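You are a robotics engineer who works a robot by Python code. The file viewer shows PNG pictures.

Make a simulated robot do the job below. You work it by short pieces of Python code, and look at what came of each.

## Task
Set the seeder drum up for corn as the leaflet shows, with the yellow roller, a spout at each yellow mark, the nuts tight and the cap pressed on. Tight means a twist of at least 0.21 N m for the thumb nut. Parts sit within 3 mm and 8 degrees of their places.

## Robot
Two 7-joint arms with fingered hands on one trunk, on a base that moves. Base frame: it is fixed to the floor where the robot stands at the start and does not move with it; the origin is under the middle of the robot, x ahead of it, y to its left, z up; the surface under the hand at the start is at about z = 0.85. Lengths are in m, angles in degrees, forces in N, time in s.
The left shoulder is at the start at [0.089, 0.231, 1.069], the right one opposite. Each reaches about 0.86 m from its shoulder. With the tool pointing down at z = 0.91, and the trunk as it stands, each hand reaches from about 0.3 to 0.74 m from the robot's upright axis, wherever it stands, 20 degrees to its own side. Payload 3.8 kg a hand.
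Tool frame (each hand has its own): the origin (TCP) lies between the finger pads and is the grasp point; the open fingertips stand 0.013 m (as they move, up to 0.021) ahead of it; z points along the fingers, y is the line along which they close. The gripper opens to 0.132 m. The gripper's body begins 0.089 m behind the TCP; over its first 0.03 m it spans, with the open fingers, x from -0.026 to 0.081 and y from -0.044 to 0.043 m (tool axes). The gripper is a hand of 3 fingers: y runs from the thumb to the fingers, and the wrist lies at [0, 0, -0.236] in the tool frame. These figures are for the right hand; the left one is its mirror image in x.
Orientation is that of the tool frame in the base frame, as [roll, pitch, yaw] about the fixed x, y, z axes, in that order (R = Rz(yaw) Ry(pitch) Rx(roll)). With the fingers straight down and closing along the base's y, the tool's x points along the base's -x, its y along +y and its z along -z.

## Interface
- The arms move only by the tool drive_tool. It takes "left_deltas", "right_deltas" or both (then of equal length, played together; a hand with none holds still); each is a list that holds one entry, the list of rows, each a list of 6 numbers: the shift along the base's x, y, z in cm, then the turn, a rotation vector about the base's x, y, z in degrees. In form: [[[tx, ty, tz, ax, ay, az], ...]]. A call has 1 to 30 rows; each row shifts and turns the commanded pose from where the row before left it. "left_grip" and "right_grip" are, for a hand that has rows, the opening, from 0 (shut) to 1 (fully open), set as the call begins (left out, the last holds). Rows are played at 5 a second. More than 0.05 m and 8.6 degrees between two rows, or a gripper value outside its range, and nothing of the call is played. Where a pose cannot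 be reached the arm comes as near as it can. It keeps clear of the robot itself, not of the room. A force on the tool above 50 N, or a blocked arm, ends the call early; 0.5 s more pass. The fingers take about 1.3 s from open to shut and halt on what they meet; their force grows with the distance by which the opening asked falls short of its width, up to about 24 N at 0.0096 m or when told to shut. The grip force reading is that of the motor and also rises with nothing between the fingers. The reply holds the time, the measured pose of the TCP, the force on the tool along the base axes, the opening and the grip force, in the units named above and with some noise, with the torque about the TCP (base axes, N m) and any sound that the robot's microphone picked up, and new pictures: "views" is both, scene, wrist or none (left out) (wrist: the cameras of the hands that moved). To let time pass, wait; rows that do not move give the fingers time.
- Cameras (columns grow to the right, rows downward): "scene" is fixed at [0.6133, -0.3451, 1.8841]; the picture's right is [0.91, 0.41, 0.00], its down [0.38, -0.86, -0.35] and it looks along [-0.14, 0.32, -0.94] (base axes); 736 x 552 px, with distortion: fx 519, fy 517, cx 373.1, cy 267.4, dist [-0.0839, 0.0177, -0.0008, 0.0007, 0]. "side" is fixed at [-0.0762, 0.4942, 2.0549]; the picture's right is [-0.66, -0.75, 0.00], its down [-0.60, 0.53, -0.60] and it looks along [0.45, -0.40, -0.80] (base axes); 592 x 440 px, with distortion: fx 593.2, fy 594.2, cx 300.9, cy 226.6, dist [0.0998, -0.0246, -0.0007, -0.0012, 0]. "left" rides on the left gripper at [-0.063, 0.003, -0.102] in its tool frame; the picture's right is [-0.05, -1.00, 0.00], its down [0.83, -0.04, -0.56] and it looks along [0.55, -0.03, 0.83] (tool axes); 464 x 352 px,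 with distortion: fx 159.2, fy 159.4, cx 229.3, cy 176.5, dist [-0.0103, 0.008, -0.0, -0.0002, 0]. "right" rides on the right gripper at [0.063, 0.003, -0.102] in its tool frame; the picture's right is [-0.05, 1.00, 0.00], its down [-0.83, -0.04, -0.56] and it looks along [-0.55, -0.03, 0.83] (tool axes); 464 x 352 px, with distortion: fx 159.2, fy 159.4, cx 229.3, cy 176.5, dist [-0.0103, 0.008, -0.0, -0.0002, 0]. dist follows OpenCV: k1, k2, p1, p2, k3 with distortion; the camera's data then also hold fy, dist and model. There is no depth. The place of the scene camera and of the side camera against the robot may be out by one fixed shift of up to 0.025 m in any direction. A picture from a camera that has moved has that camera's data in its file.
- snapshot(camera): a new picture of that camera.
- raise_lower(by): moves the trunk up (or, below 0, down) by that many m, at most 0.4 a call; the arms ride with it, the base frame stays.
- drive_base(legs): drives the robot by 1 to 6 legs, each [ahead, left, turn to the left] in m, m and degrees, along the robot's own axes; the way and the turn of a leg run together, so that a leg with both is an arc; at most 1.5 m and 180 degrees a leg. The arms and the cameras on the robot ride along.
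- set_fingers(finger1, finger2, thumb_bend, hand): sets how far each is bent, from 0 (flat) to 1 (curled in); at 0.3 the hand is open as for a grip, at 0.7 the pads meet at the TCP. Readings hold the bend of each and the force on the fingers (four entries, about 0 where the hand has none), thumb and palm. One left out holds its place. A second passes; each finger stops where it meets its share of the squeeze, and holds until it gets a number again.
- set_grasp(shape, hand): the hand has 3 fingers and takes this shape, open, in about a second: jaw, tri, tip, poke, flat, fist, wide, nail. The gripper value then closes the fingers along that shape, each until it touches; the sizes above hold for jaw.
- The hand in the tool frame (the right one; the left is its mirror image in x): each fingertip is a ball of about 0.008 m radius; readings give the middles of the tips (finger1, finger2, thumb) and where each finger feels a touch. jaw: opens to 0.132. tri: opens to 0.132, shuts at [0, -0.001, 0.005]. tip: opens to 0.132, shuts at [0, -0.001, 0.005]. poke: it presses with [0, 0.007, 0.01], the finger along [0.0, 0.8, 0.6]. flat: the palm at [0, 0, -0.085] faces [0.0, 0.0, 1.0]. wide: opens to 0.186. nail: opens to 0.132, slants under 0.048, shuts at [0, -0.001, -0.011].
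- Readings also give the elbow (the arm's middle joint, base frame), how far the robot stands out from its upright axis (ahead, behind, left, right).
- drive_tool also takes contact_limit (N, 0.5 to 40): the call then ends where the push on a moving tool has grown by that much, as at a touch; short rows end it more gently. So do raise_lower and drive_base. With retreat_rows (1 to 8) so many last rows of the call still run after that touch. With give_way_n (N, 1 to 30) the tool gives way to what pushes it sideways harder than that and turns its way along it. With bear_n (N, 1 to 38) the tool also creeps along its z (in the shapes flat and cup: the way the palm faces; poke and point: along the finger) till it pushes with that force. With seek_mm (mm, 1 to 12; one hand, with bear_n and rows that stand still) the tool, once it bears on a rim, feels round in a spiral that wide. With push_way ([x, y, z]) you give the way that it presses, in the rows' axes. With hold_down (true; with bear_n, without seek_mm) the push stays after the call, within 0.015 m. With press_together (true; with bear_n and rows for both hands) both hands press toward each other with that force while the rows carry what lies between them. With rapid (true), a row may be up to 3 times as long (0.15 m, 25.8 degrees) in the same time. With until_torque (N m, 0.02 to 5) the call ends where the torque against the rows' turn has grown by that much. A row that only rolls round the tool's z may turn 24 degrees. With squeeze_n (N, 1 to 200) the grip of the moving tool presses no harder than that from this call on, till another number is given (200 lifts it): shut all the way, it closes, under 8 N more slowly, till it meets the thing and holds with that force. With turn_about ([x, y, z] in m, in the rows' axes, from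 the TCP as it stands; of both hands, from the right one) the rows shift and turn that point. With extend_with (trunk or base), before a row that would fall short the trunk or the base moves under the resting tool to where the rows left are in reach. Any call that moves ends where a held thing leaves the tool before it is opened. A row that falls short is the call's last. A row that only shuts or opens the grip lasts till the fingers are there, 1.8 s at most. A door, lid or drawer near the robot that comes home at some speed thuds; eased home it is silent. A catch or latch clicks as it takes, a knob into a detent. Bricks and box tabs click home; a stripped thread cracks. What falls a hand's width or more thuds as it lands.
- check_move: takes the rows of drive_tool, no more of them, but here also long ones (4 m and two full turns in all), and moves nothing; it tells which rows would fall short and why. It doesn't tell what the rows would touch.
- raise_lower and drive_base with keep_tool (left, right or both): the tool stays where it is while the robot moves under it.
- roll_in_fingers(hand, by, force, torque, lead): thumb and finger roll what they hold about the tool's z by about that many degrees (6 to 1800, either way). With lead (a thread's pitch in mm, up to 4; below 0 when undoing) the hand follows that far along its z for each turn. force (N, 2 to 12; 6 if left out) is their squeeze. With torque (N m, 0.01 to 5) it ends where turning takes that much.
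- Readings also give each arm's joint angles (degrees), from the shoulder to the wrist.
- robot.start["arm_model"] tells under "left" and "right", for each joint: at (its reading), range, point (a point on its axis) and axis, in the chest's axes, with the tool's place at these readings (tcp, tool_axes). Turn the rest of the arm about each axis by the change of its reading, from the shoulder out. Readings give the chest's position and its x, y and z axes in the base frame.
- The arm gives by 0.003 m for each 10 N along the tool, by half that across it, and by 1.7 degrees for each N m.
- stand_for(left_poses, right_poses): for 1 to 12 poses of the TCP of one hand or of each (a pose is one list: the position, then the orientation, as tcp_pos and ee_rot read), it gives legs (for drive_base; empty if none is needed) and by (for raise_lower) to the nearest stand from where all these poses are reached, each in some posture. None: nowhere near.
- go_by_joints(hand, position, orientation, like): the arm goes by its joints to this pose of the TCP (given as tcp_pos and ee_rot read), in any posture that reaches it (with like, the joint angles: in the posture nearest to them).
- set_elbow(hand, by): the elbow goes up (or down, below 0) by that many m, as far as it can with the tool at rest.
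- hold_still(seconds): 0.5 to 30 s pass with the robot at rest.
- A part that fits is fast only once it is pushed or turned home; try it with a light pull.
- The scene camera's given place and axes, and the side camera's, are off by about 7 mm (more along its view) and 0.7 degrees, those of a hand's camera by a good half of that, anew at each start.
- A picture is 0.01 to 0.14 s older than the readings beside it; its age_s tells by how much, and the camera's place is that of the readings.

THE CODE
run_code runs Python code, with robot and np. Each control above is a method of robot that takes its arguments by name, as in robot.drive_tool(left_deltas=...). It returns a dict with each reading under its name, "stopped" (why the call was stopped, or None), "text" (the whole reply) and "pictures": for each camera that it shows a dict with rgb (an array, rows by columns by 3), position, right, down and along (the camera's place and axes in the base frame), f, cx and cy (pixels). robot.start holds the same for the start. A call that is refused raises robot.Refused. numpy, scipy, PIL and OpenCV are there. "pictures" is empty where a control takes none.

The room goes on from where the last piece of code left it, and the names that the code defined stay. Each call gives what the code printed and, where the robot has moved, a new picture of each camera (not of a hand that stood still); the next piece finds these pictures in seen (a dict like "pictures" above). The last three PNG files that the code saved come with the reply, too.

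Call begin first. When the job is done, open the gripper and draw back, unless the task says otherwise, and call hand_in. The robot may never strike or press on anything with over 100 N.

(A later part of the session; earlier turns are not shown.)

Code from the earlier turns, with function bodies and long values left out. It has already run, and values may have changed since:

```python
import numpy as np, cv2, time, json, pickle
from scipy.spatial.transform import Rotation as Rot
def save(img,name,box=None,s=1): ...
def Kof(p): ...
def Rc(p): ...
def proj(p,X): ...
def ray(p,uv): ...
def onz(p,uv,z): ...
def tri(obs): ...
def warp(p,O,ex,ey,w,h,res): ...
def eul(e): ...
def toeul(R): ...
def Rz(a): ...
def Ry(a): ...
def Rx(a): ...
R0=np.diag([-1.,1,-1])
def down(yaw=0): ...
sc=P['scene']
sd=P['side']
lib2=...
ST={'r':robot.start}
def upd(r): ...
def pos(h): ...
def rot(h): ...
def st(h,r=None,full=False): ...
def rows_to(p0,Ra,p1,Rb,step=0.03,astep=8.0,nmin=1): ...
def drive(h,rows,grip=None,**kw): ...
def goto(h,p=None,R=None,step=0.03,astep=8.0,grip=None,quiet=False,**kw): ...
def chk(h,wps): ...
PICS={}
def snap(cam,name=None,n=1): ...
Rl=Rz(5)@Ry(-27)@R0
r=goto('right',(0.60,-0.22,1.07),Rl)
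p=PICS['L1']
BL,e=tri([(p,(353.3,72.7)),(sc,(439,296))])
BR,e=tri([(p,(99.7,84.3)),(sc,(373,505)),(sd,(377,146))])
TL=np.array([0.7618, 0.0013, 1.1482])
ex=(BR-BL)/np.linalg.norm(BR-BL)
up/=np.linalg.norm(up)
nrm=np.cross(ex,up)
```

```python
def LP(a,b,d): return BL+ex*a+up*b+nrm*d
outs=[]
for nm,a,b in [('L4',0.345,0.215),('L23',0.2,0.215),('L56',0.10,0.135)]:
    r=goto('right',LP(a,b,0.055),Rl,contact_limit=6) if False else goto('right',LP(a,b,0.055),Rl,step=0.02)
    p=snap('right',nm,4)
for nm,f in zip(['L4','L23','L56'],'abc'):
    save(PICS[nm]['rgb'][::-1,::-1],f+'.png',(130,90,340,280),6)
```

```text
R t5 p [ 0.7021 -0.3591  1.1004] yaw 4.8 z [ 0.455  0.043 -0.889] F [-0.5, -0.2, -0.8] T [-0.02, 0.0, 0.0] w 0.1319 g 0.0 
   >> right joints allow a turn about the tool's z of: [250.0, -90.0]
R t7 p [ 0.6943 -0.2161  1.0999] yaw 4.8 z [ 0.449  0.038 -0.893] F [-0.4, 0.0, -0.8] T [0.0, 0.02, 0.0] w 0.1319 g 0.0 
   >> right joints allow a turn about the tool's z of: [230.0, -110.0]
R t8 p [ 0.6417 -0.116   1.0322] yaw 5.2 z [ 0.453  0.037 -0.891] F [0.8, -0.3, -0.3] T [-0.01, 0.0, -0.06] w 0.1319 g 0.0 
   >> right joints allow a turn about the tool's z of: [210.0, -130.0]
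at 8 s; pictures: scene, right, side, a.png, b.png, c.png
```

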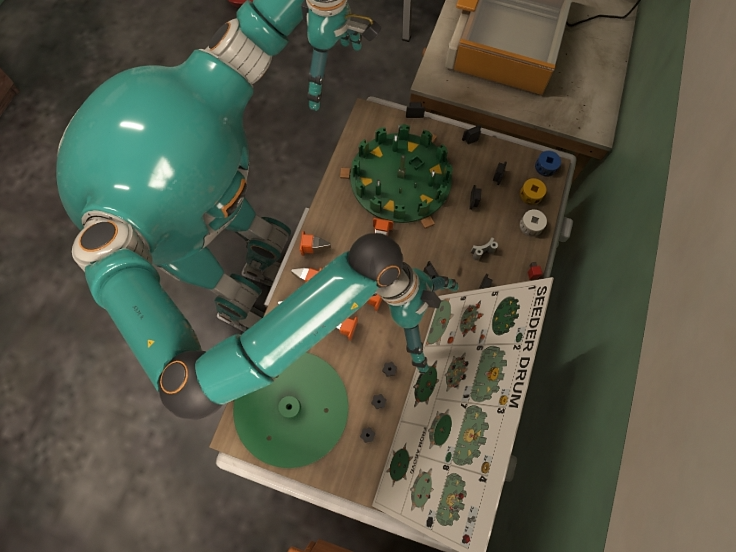

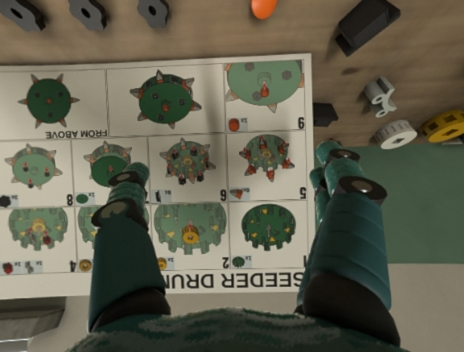

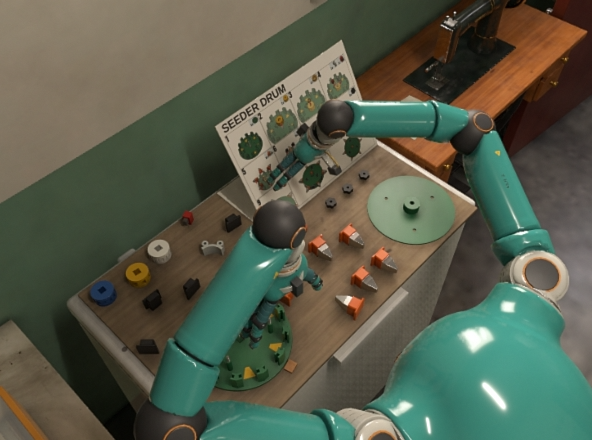

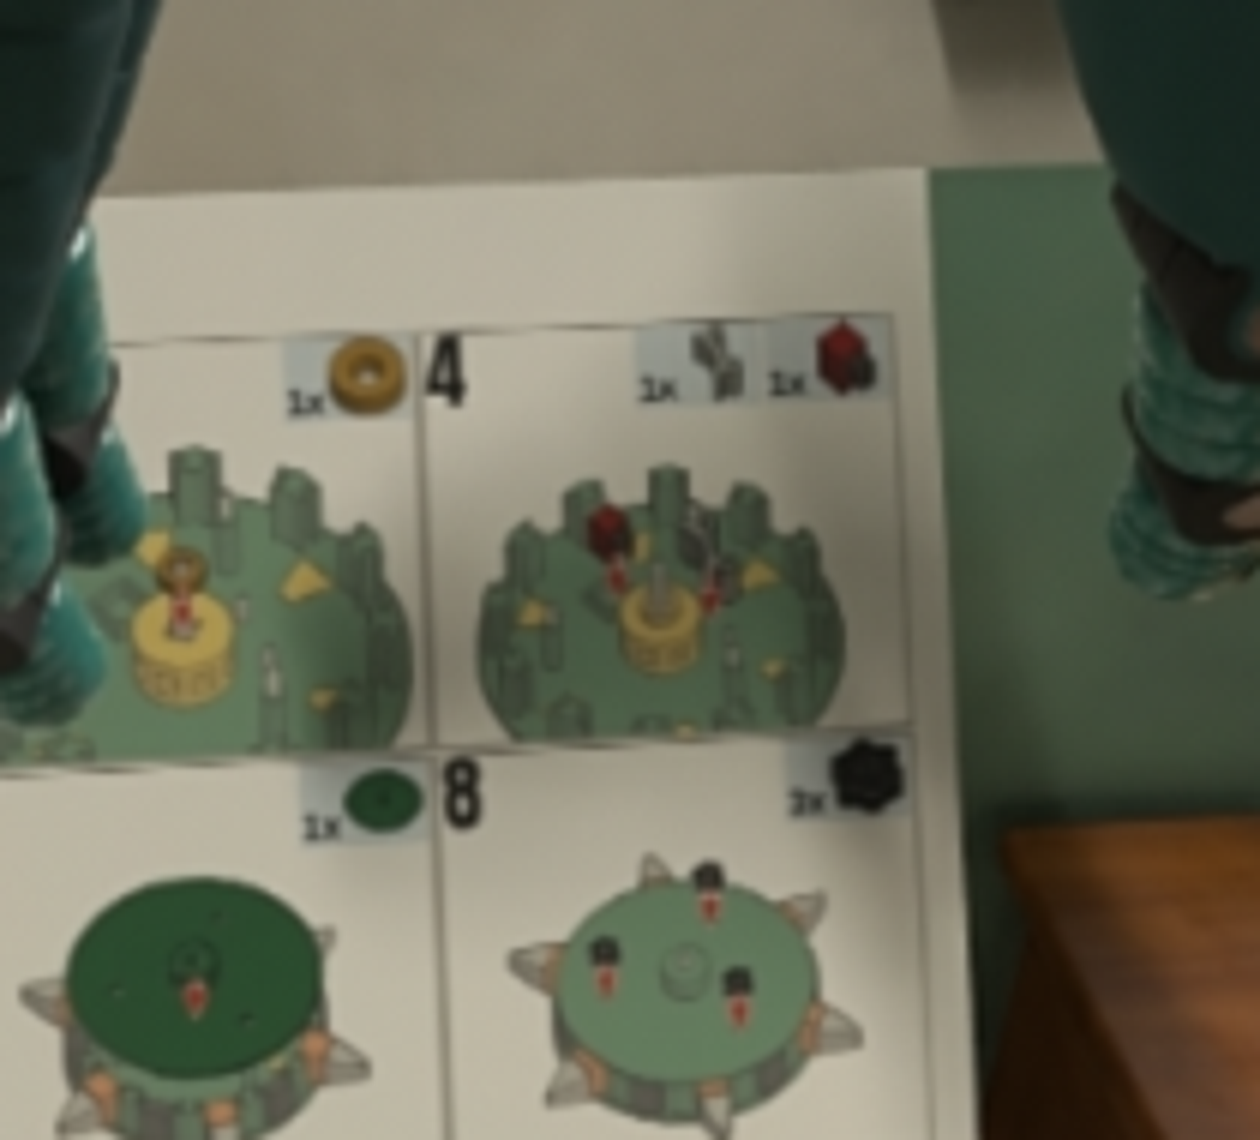

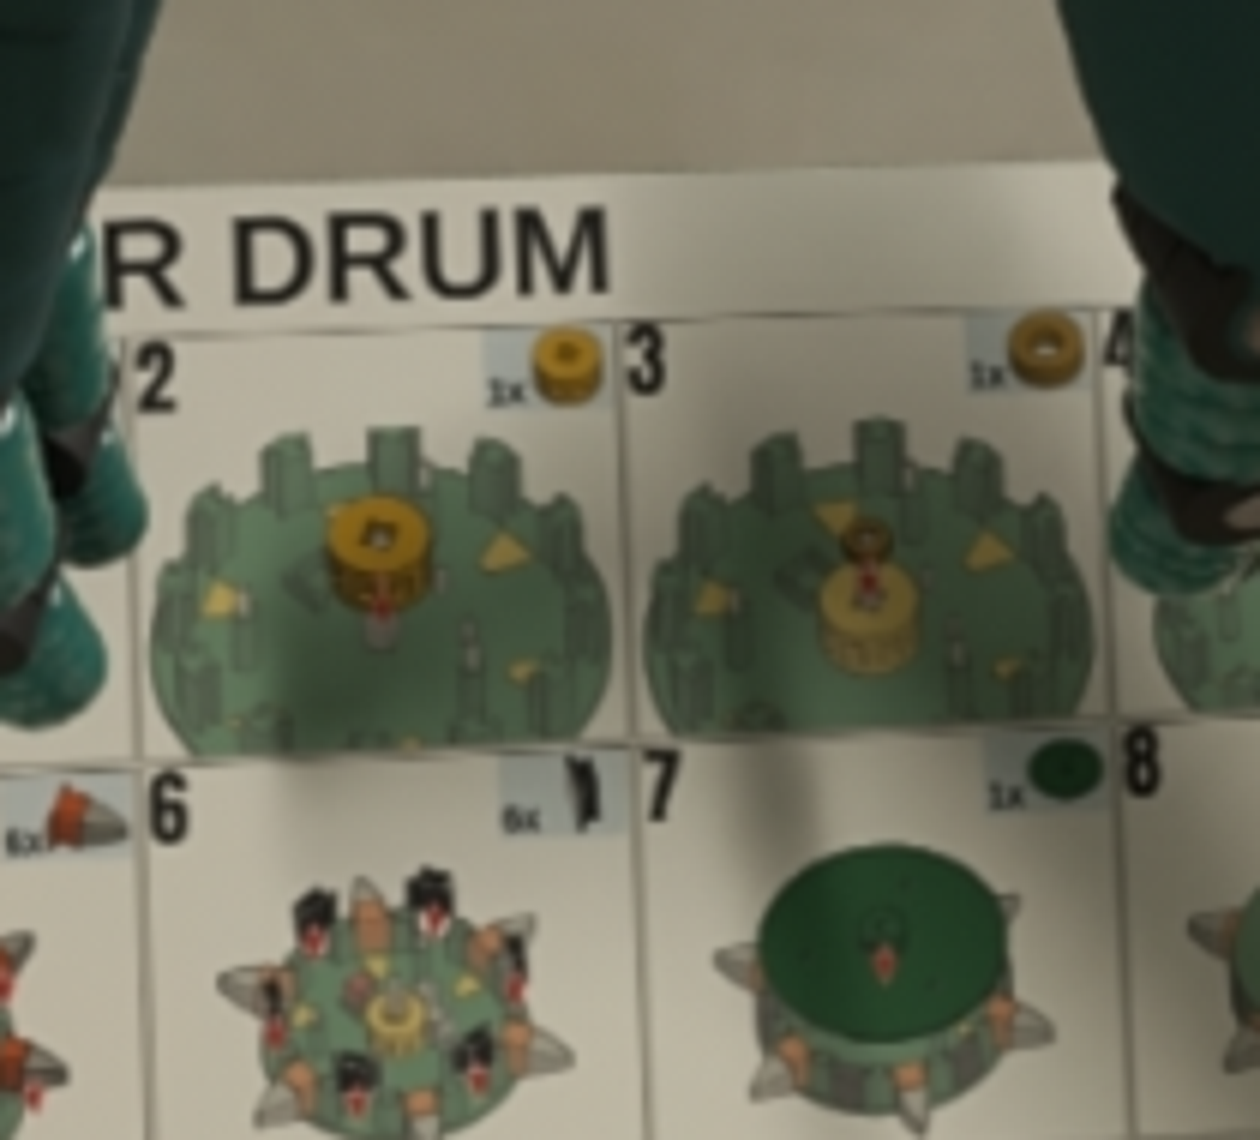

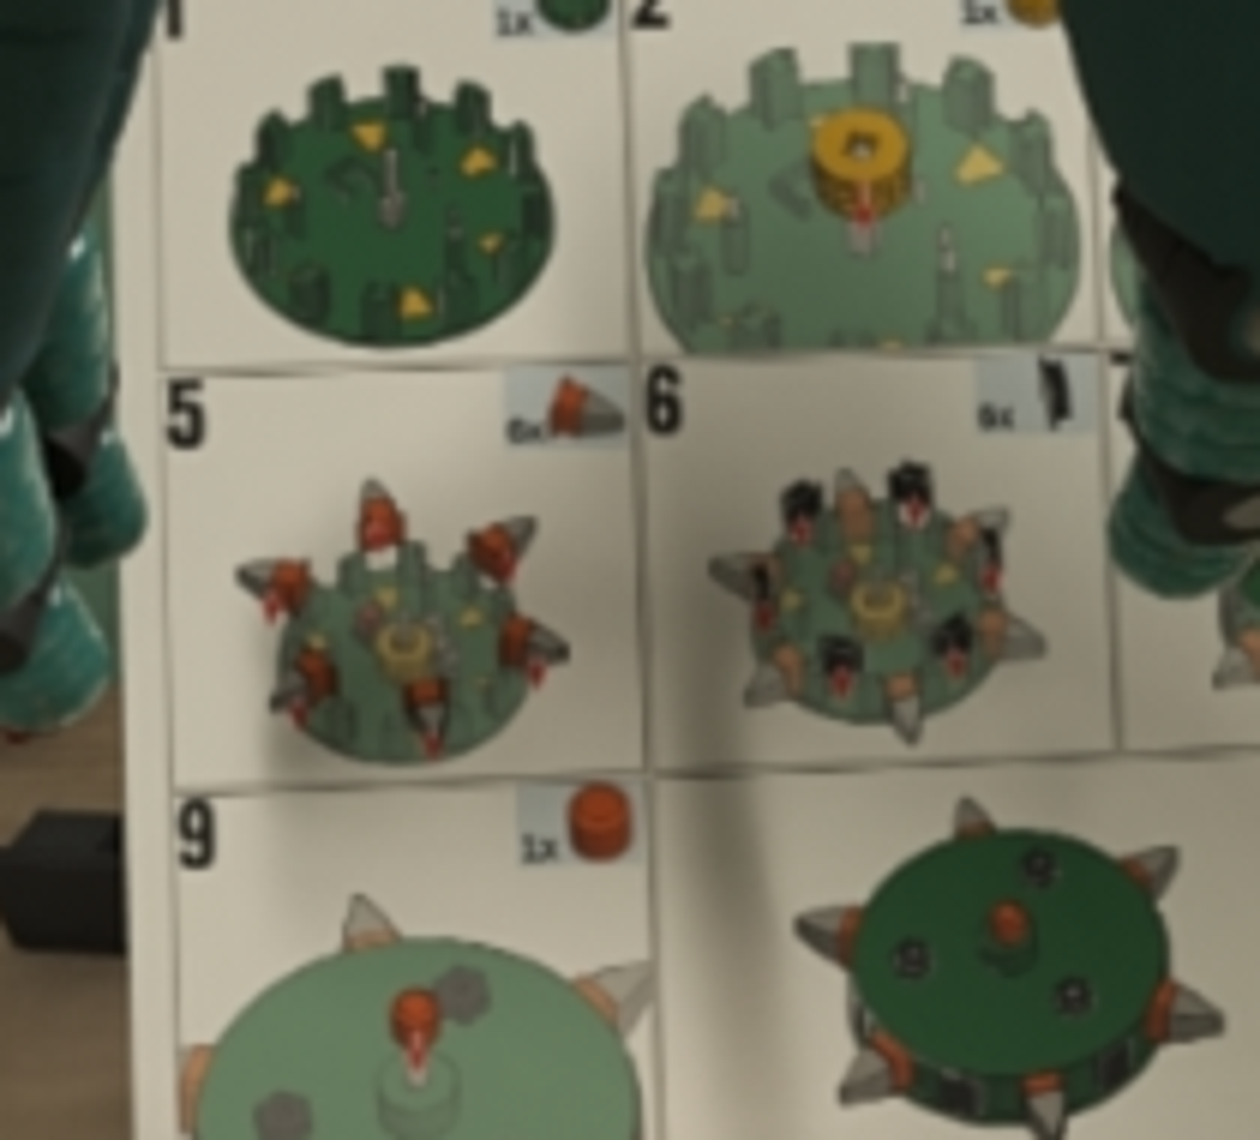

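```python
goto('right',(0.55,-0.10,1.05),down(0))
for i,(x,y,z,yaw) in enumerate([(0.55,-0.10,1.0,0),(0.47,-0.05,0.99,0),(0.42,-0.18,0.99,0),(0.48,-0.30,1.0,0),(0.45,-0.2,1.0,60),(0.45,-0.1,1.0,-50)]):
    r=goto('right',(x,y,z),down(yaw))
    snap('right','R%d'%i,3)
def sheet(names,fn,cols=2,s=1.5):
    ims=[PICS[n]['rgb'] for n in names]
    while len(ims)%cols: ims.append(np.zeros_like(ims[0]))
    save(np.vstack([np.hstack(ims[i:i+cols]) for i in range(0,len(ims),cols)]),fn,s=s)
sheet(['R%d'%i for i in range(6)],'a.png')
st('right',full=True)
```

```text
R t10 p [ 0.5488 -0.1021  1.0522] yaw 0.4 z [ 0.002  0.    -1.   ] F [0.5, -0.9, 0.5] T [0.04, 0.0, 0.02] w 0.1319 g 0.1 
   >> right joints allow a turn about the tool's z of: [210.0, -140.0]
R t11 p [ 0.5496 -0.0988  0.9988] yaw -0.1 z [ 0.005 -0.    -1.   ] F [-0.5, -0.5, 0.3] T [0.03, -0.01, 0.01] w 0.1319 g 0.1 
   >> right joints allow a turn about the tool's z of: [210.0, -140.0]
R t12 p [ 0.4721 -0.0503  0.9889] yaw -0.2 z [-0.003  0.002 -1.   ] F [0.1, 0.0, -0.3] T [-0.01, 0.02, 0.02] w 0.1319 g 0.0 
   >> right joints allow a turn about the tool's z of: [200.0, -160.0]
R t14 p [ 0.4186 -0.1816  0.9919] yaw 0.0 z [ 0.002  0.    -1.   ] F [0.3, -0.4, 1.1] T [-0.01, -0.01, 0.0] w 0.1319 g 0.1 
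   >> right joints allow a turn about the tool's z of: [190.0, -160.0]
R t15 p [ 0.4803 -0.2984  0.9977] yaw -0.1 z [ 0.  0. -1.] F [0.2, 0.0, 0.3] T [-0.01, 0.01, 0.01] w 0.1319 g 0.0 
   >> right joints allow a turn about the tool's z of: [220.0, -130.0]
R t17 p [ 0.4508 -0.1985  1.0004] yaw 60.3 z [-0.002 -0.003 -1.   ] F [-0.7, 0.3, 0.0] T [-0.01, -0.02, 0.03] w 0.1319 g 0.1 
   >> right joints allow a turn about the tool's z of: [260.0, -90.0]
R t20 p [ 0.4487 -0.1023  1.0001] yaw -50.6 z [ 0.002 -0.    -1.   ] F [-0.3, 0.7, -0.4] T [0.03, 0.01, 0.03] w 0.1319 g 0.1 
   >> right joints allow a turn about the tool's z of: [150.0, -210.0]
R t20 p [ 0.4487 -0.1023  1.0001] yaw -50.6 z [ 0.002 -0.    -1.   ] F [-0.3, 0.7, -0.4] T [0.03, 0.01, 0.03] w 0.1319 g 0.1 
   j [138.9, 63.5, -79.3, 106.8, 116.4, -95.1, 35.5] el [0.347, -0.3776, 1.1997] tips [[0.0124, 0.0741, 0.0052], [-0.0124, 0.0744, 0.0043], [0.0002, -0.0751, 0.0037]] ff [0.1, 0.1, 0.0, 0.0, 0.1, 0.0] bend [0.3, 0.3, 0.3]
   >> right joints allow a turn about the tool's z of: [150.0, -210.0]
at 20 s; pictures: scene, right, side, a.png
```

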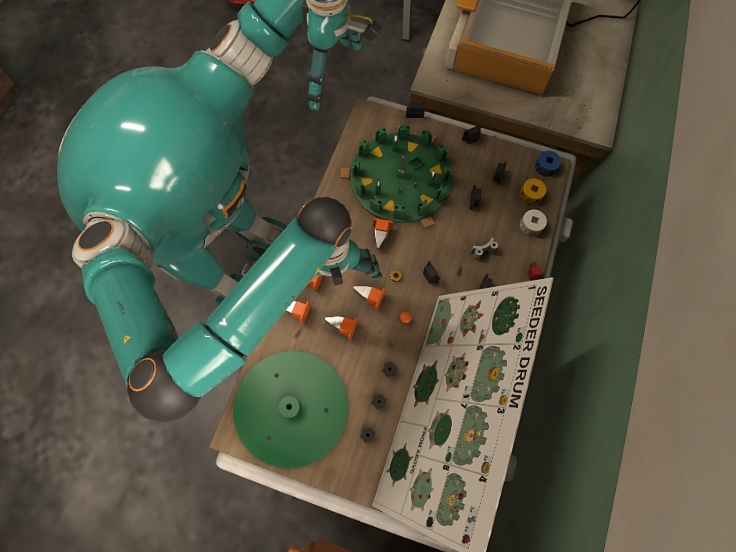

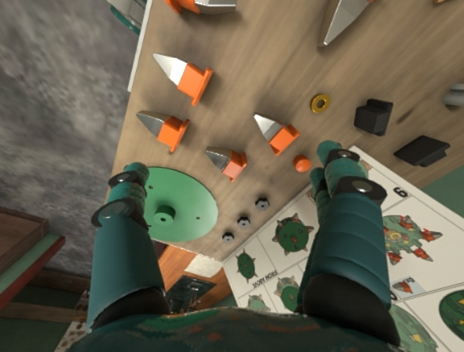

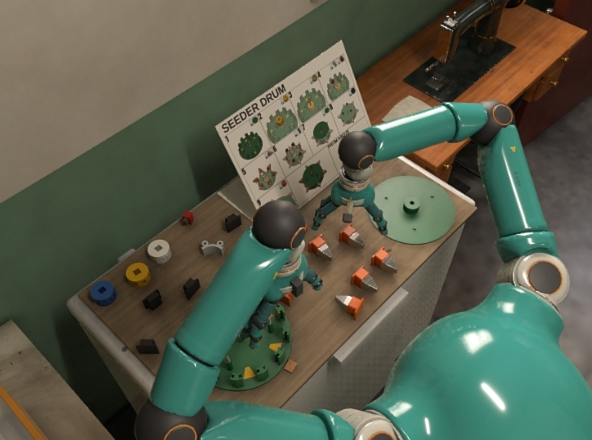

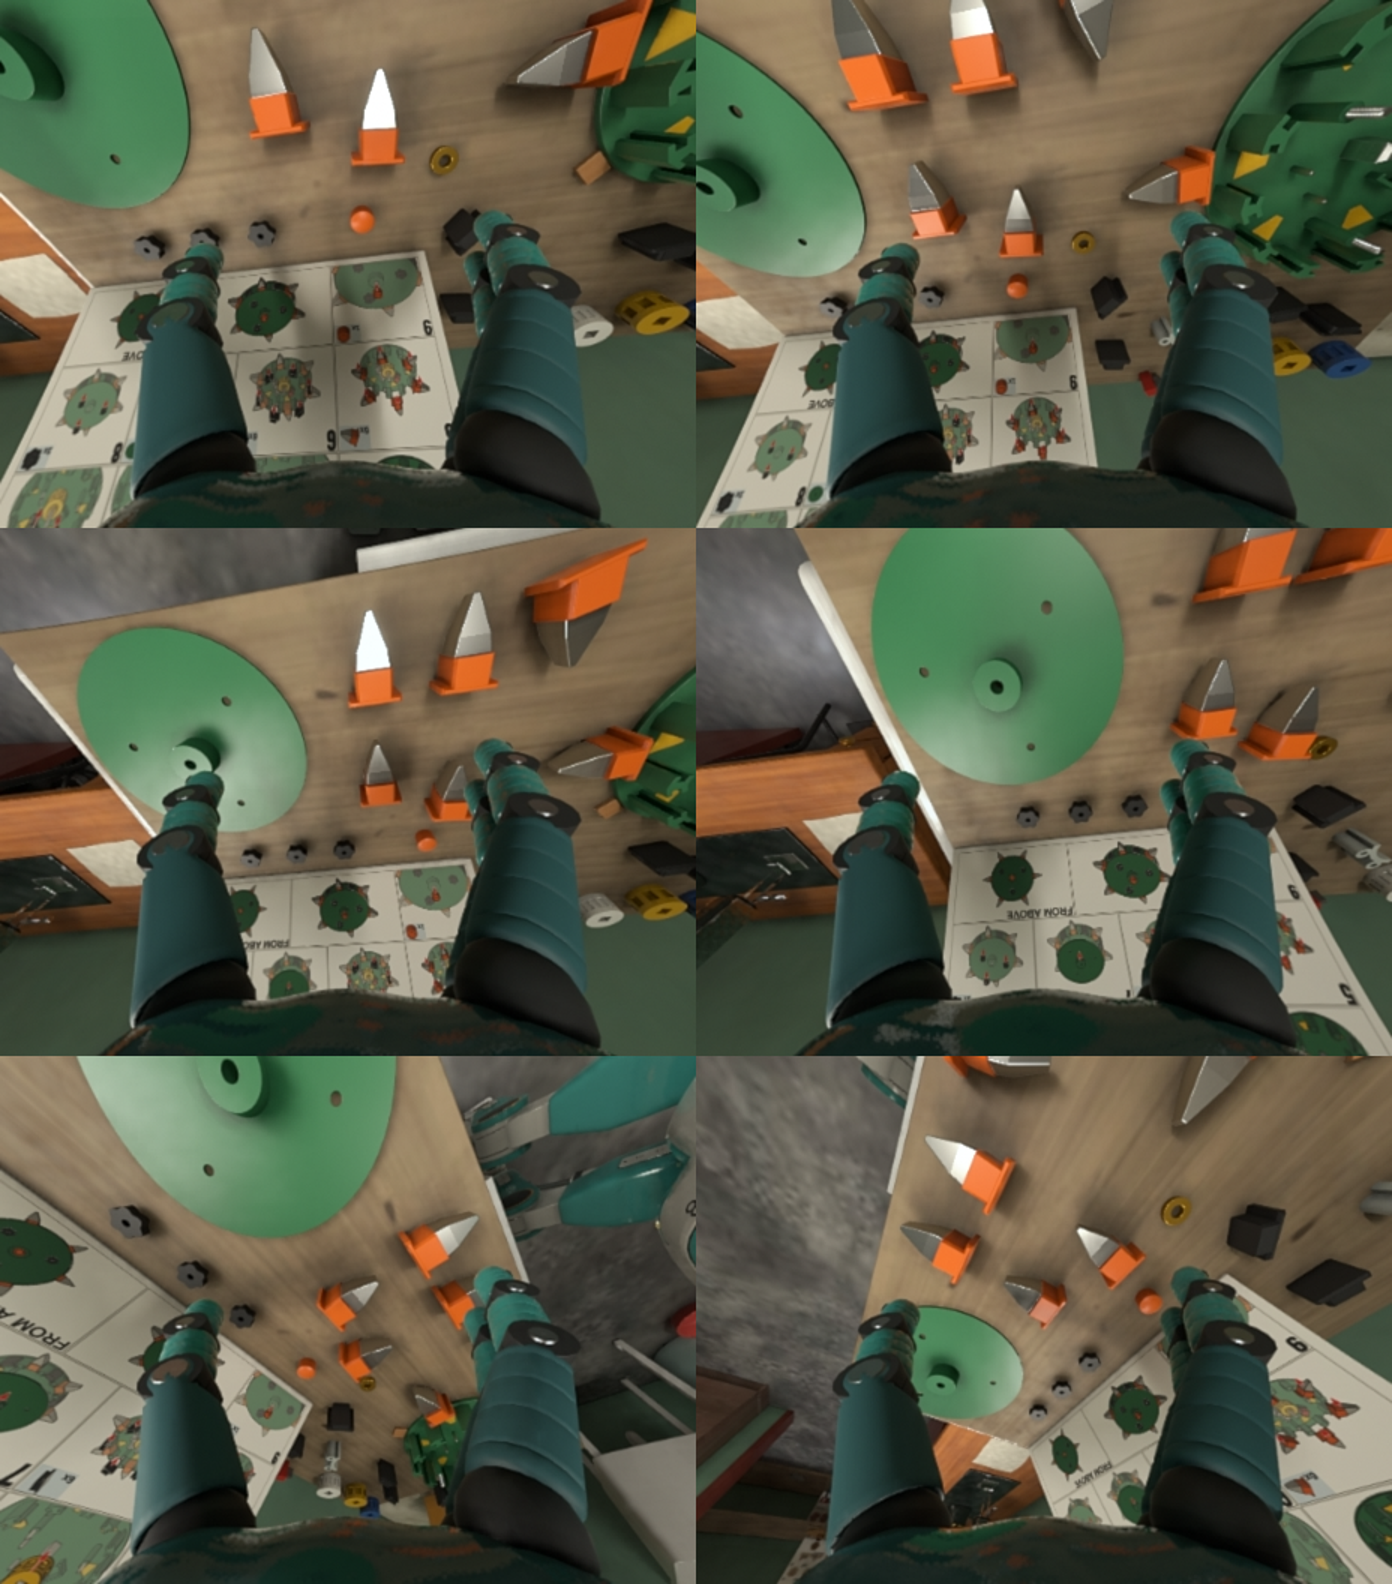

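```python
goto('right',(0.42,-0.28,1.05),down(0))
chk('left',[((0.42,0.23,1.05),down(0))])
r=goto('left',(0.43,0.23,1.04),down(0)); st('left',full=True)
snap('left','A0',3)
r=goto('left',(0.43,0.23,1.04),down(-60)); st('left',full=True)
snap('left','A1',3)
sheet(['A0','A1'],'a.png')
```

```text
R t22 p [ 0.4193 -0.2801  1.0516] yaw 0.4 z [ 0.004 -0.002 -1.   ] F [-0.3, 0.7, 0.1] T [0.02, 0.03, 0.03] w 0.1319 g 0.0 
   >> right joints allow a turn about the tool's z of: [210.0, -140.0]
every row is in reach
left fingertips at the last pose, as now bent (base frame): [[0.433, 0.303, 1.045], [0.409, 0.303, 1.045], [0.421, 0.154, 1.046]]
L t24 p [0.4308 0.2292 1.04  ] yaw 0.0 z [-0.003 -0.002 -1.   ] F [0.5, 1.0, -0.2] T [-0.01, -0.01, -0.03] w 0.1318 g 0.1 
   >> left joints allow a turn about the tool's z of: [150.0, -200.0]
L t24 p [0.4308 0.2292 1.04  ] yaw 0.0 z [-0.003 -0.002 -1.   ] F [0.5, 1.0, -0.2] T [-0.01, -0.01, -0.03] w 0.1318 g 0.1 
   j [137.9, 83.8, -75.4, 111.3, -60.6, 103.9, -28.1] el [0.2741, 0.4684, 1.1935] tips [[-0.0119, 0.0739, 0.0057], [0.0116, 0.0742, 0.0048], [0.0001, -0.0752, 0.0037]] ff [0.0, 0.1, 0.0, 0.0, 0.0, 0.0] bend [0.3, 0.3, 0.3]
   >> left joints allow a turn about the tool's z of: [150.0, -200.0]
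L t26 p [0.4307 0.2292 1.0402] yaw -60.0 z [ 0.004 -0.004 -1.   ] F [1.1, -0.2, 1.2] T [-0.02, 0.0, -0.01] w 0.1318 g 0.1 
   >> left joints allow a turn about the tool's z of: [90.0, -260.0]
L t26 p [0.4307 0.2292 1.0402] yaw -60.0 z [ 0.004 -0.004 -1.   ] F [1.1, -0.2, 1.2] T [-0.02, 0.0, -0.01] w 0.1318 g 0.1 
   j [134.9, 83.5, -70.4, 111.3, -61.1, 105.7, -87.1] el [0.2807, 0.4681, 1.1798] tips [[-0.0119, 0.0739, 0.0057], [0.0116, 0.0742, 0.0048], [0.0001, -0.0752, 0.0037]] ff [0.0, 0.1, 0.0, 0.0, 0.0, 0.0] bend [0.3, 0.3, 0.3]
   >> left joints allow a turn about the tool's z of: [90.0, -260.0]
at 25 s; pictures: scene, right, left, side, a.png
```

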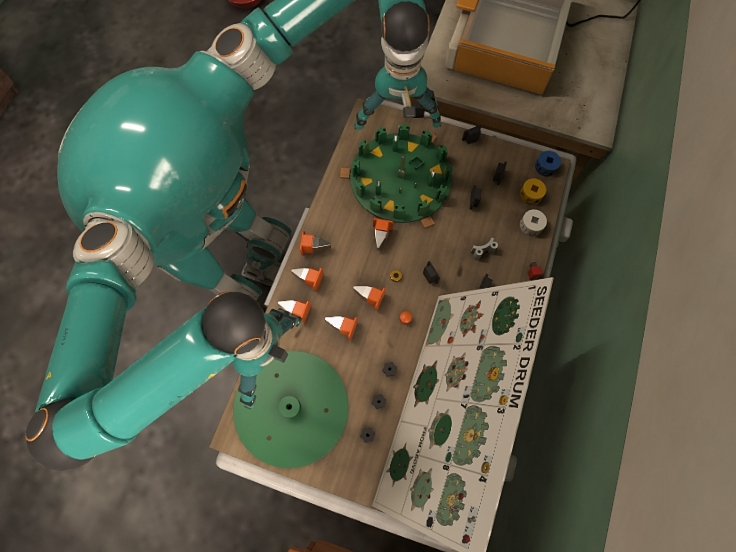

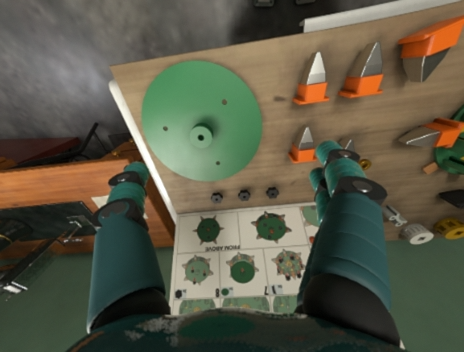

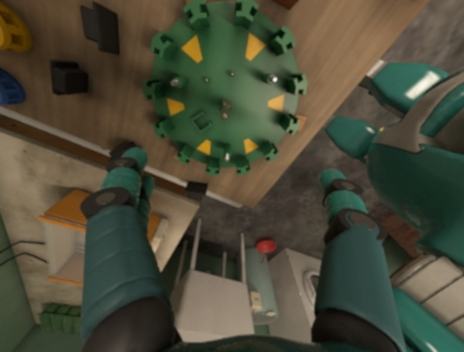

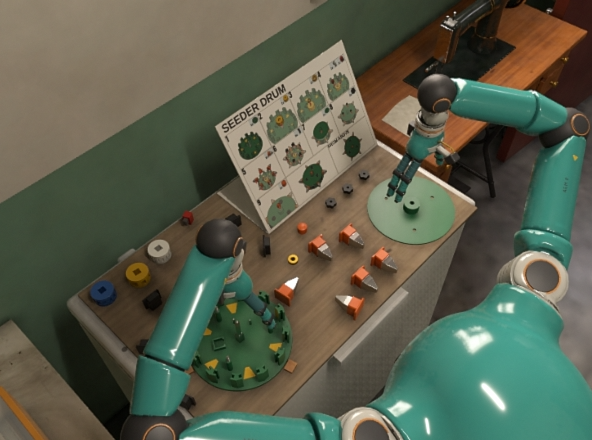

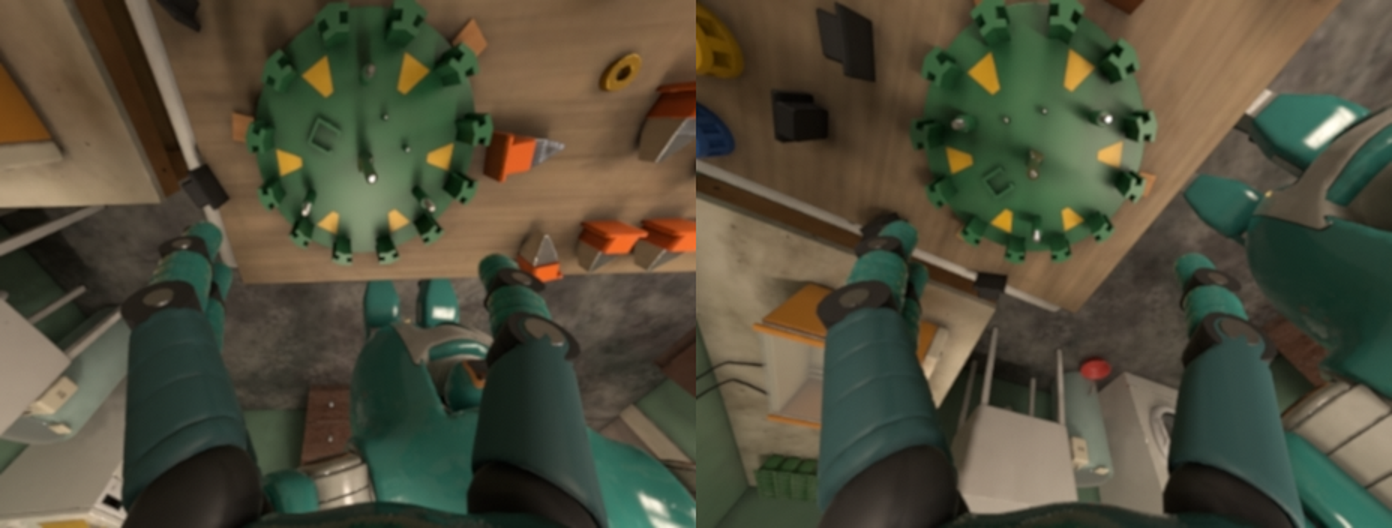

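```python
print(tri([(PICS['A0'],(372/1.5,178/1.5)),(PICS['A1'],((1033-696)/1.5,174/1.5)),(sc,(403,156.5))]))
for i,(x,y,z,yaw) in enumerate([(0.43,0.21,1.01,-120),(0.43,0.21,1.01,-50),(0.42,0.21,1.01,10),(0.43,0.21,1.01,70),(0.43,0.21,1.01,130),(0.45,0.21,1.01,185)]):
    r=goto('left',(x,y,z),down(yaw))
    snap('left','A%d'%(i+2),4)
sheet(['A%d'%i for i in range(2,8)],'a.png')
st('left',full=True)
```

```text
(array([0.4436, 0.2105, 0.9666]), [8.358577924180286, 2.698927839381322, 5.191718584175754])
L t28 p [0.4279 0.2105 1.0107] yaw -120.0 z [-0.002 -0.003 -1.   ] F [0.3, 0.2, -0.7] T [-0.02, 0.0, 0.02] w 0.1318 g 0.1 
   >> left joints allow a turn about the tool's z of: [30.0, -320.0]
L t30 p [0.4297 0.2095 1.0087] yaw -49.9 z [-0.001  0.004 -1.   ] F [0.8, 0.3, -0.3] T [-0.02, 0.0, 0.04] w 0.1318 g 0.1 
   >> left joints allow a turn about the tool's z of: [100.0, -250.0]
L t32 p [0.4202 0.2109 1.009 ] yaw 10.2 z [ 0.003  0.002 -1.   ] F [0.2, 0.0, -0.6] T [0.01, -0.01, -0.03] w 0.1318 g 0.1 
   >> left joints allow a turn about the tool's z of: [160.0, -190.0]
L t34 p [0.4291 0.2101 1.0122] yaw 69.8 z [ 0.004  0.    -1.   ] F [-0.3, -0.2, 0.1] T [0.02, 0.01, 0.02] w 0.1318 g 0.0 
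   >> left joints allow a turn about the tool's z of: [220.0, -130.0]
L t36 p [0.4315 0.2097 1.0079] yaw 130.1 z [ 0.001 -0.001 -1.   ] F [1.0, -0.1, 0.6] T [0.03, -0.04, 0.0] w 0.1318 g 0.1 
   >> left joints allow a turn about the tool's z of: [280.0, -70.0]
L t38 p [0.4501 0.2102 1.0113] yaw -174.9 z [ 0.003  0.    -1.   ] F [0.5, 0.6, -0.2] T [0.02, 0.04, -0.02] w 0.1318 g 0.1 
   >> left joints allow a turn about the tool's z of: [330.0, -20.0]
L t38 p [0.4501 0.2102 1.0113] yaw -174.9 z [ 0.003  0.    -1.   ] F [0.5, 0.6, -0.2] T [0.02, 0.04, -0.02] w 0.1318 g 0.1 
   j [152.9, 80.4, -99.6, 110.7, -59.6, 91.8, 153.6] el [0.2702, 0.4523, 1.2224] tips [[-0.0119, 0.0739, 0.0057], [0.0116, 0.0742, 0.0048], [0.0001, -0.0752, 0.0037]] ff [0.0, 0.0, 0.1, 0.0, 0.0, 0.0] bend [0.3, 0.3, 0.3]
   >> left joints allow a turn about the tool's z of: [330.0, -20.0]
at 38 s; pictures: scene, left, side, a.png
```

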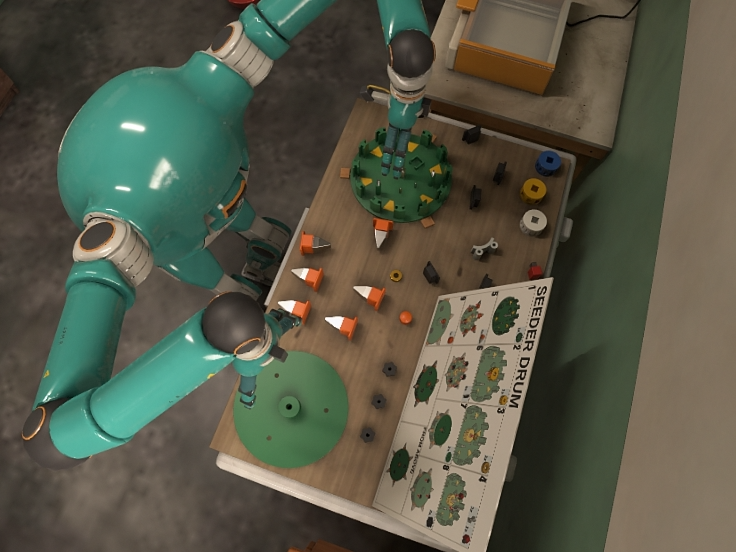

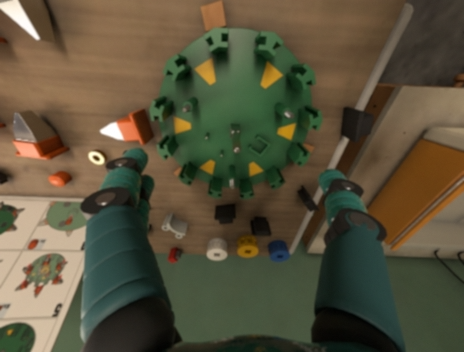

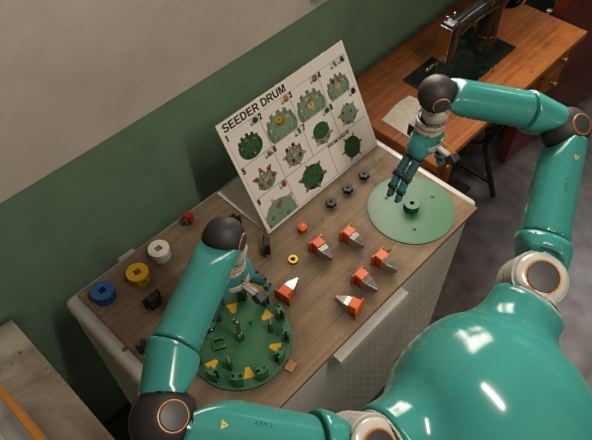

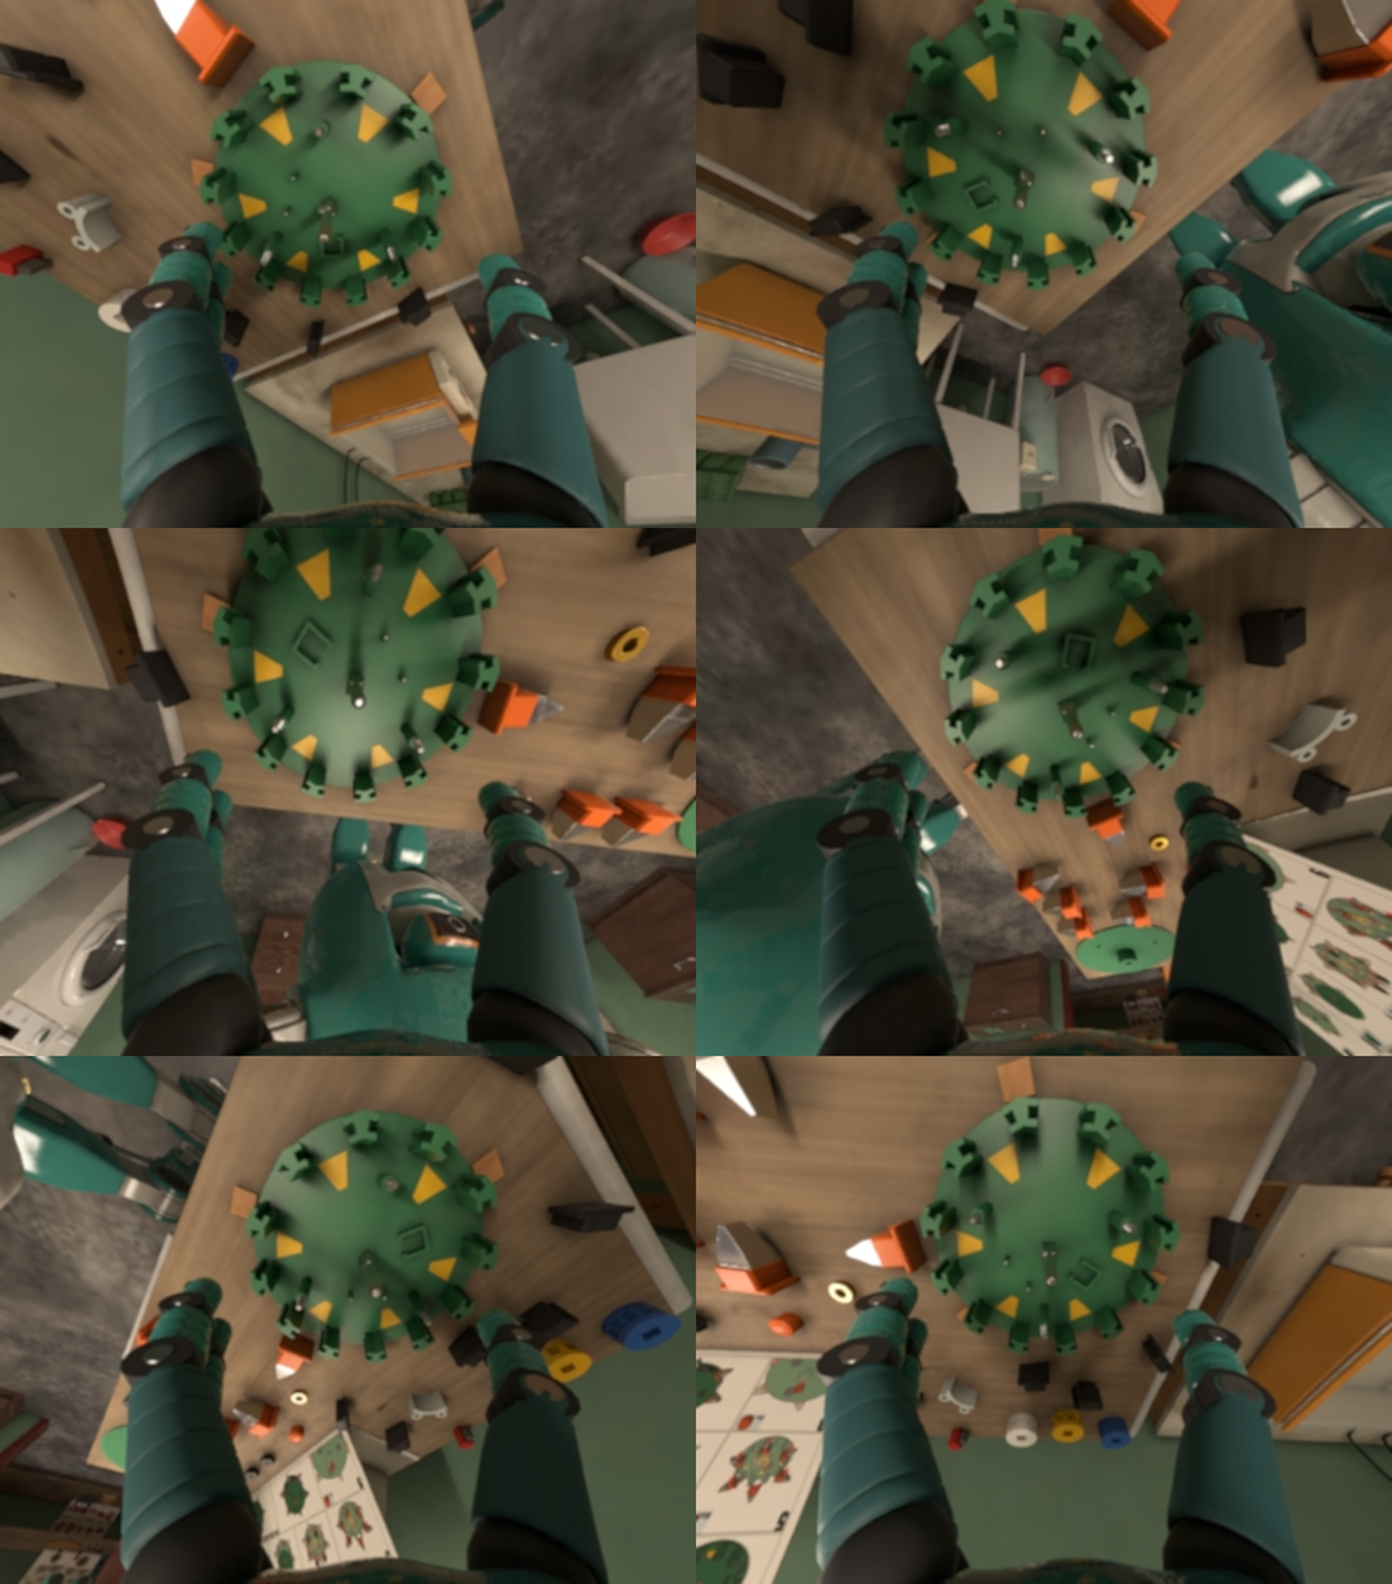

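```python
goto('left',(0.42,0.25,1.08),down(90))
goto('left',(0.33,0.45,1.12),down(45)); st('left',full=True)
chk('right',[((0.45,0.0,1.03),down(30)),((0.44,0.2,1.01),down(40))])
```

```text
L t40 p [0.4203 0.2496 1.079 ] yaw 89.5 z [-0.003  0.    -1.   ] F [-0.4, 0.2, 0.2] T [-0.01, -0.01, -0.02] w 0.1318 g 0.0 
   >> left joints allow a turn about the tool's z of: [230.0, -120.0]
L t42 p [0.376  0.351  1.0967] yaw 67.7 z [ 0.001 -0.002 -1.   ] F [0.1, -0.3, -0.4] T [-0.01, -0.03, 0.01] w 0.1318 g 0.2 
   >> left hand out of reach, approached as far as the arm can: row 5 (row 5: joint 1, 6 at its end (1 is at the shoulder); short by 0.029 m and 6.0 degrees)
   >> left joints allow a turn about the tool's z of: [190.0, -150.0]
L t42 p [0.376  0.351  1.0967] yaw 67.7 z [ 0.001 -0.002 -1.   ] F [0.1, -0.3, -0.4] T [-0.01, -0.03, 0.01] w 0.1318 g 0.2 
   j [169.7, 102.0, -102.0, 109.0, -57.2, 115.2, 22.5] el [0.1711, 0.5182, 1.1905] tips [[-0.0119, 0.0739, 0.0057], [0.0116, 0.0742, 0.0048], [0.0001, -0.0752, 0.0037]] ff [0.0, 0.0, 0.0, 0.0, 0.0, 0.1] bend [0.3, 0.3, 0.3]
   >> left hand out of reach, approached as far as the arm can: row 5 (row 5: joint 1, 6 at its end (1 is at the shoulder); short by 0.029 m and 6.0 degrees)
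   >> left joints allow a turn about the tool's z of: [190.0, -150.0]
every row is in reach
right fingertips at the last pose, as now bent (base frame): [[0.384, 0.249, 1.005], [0.402, 0.265, 1.004], [0.489, 0.143, 1.005]]
at 42 s; pictures: scene, left, side
```

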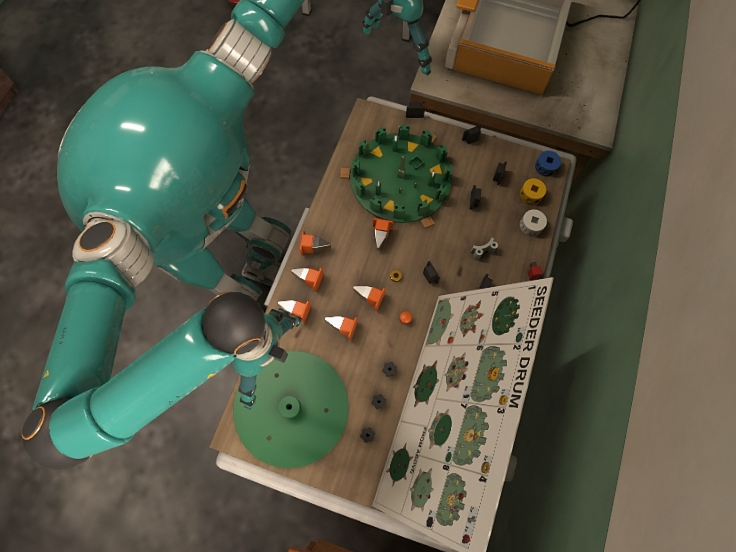

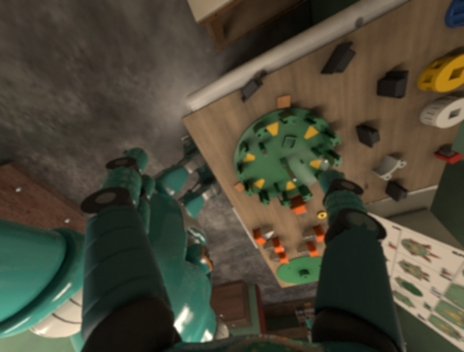

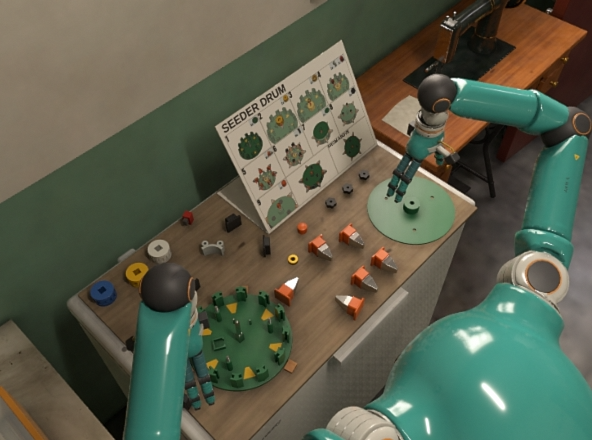

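```python
LPARK=(np.array([0.46,0.50,1.13]),Rz(20)@Ry(-30)@down(20))
chk('left',[LPARK])
goto('left',*LPARK); st('left',full=True)
```

```text
left hand would fall short: row 1 (row 1: joint 1, 6 at its end (1 is at the shoulder); short by 0.163 m and 38.0 degrees; another posture of the arm reaches the last pose; with extend_with the robot looks for a place from which the rows are in reach)
left fingertips at the last pose, as now bent (base frame): [[0.425, 0.564, 1.12], [0.41, 0.55, 1.109], [0.506, 0.44, 1.141]]
L t43 p [0.3807 0.3582 1.0976] yaw 66.1 z [ 0.025  0.008 -1.   ] F [0.9, 0.4, 0.5] T [0.03, -0.03, 0.01] w 0.1318 g 0.1 
   >> left hand out of reach, approached as far as the arm can: row 1 (row 1: joint 1, 6 at its end (1 is at the shoulder); short by 0.02 m and 4.0 degrees)
   >> left joints allow a turn about the tool's z of: [190.0, -150.0]
L t43 p [0.3807 0.3582 1.0976] yaw 66.1 z [ 0.025  0.008 -1.   ] F [0.9, 0.4, 0.5] T [0.03, -0.03, 0.01] w 0.1318 g 0.1 
   j [169.4, 102.5, -101.5, 108.6, -59.1, 115.2, 19.7] el [0.1707, 0.5191, 1.1881] tips [[-0.0119, 0.0739, 0.0057], [0.0116, 0.0742, 0.0048], [0.0001, -0.0752, 0.0037]] ff [0.1, 0.0, 0.0, 0.1, 0.0, 0.0] bend [0.3, 0.3, 0.3]
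   >> left hand out of reach, approached as far as the arm can: row 1 (row 1: joint 1, 6 at its end (1 is at the shoulder); short by 0.02 m and 4.0 degrees)
   >> left joints allow a turn about the tool's z of: [190.0, -150.0]
at 43 s; pictures: scene, left, side
```

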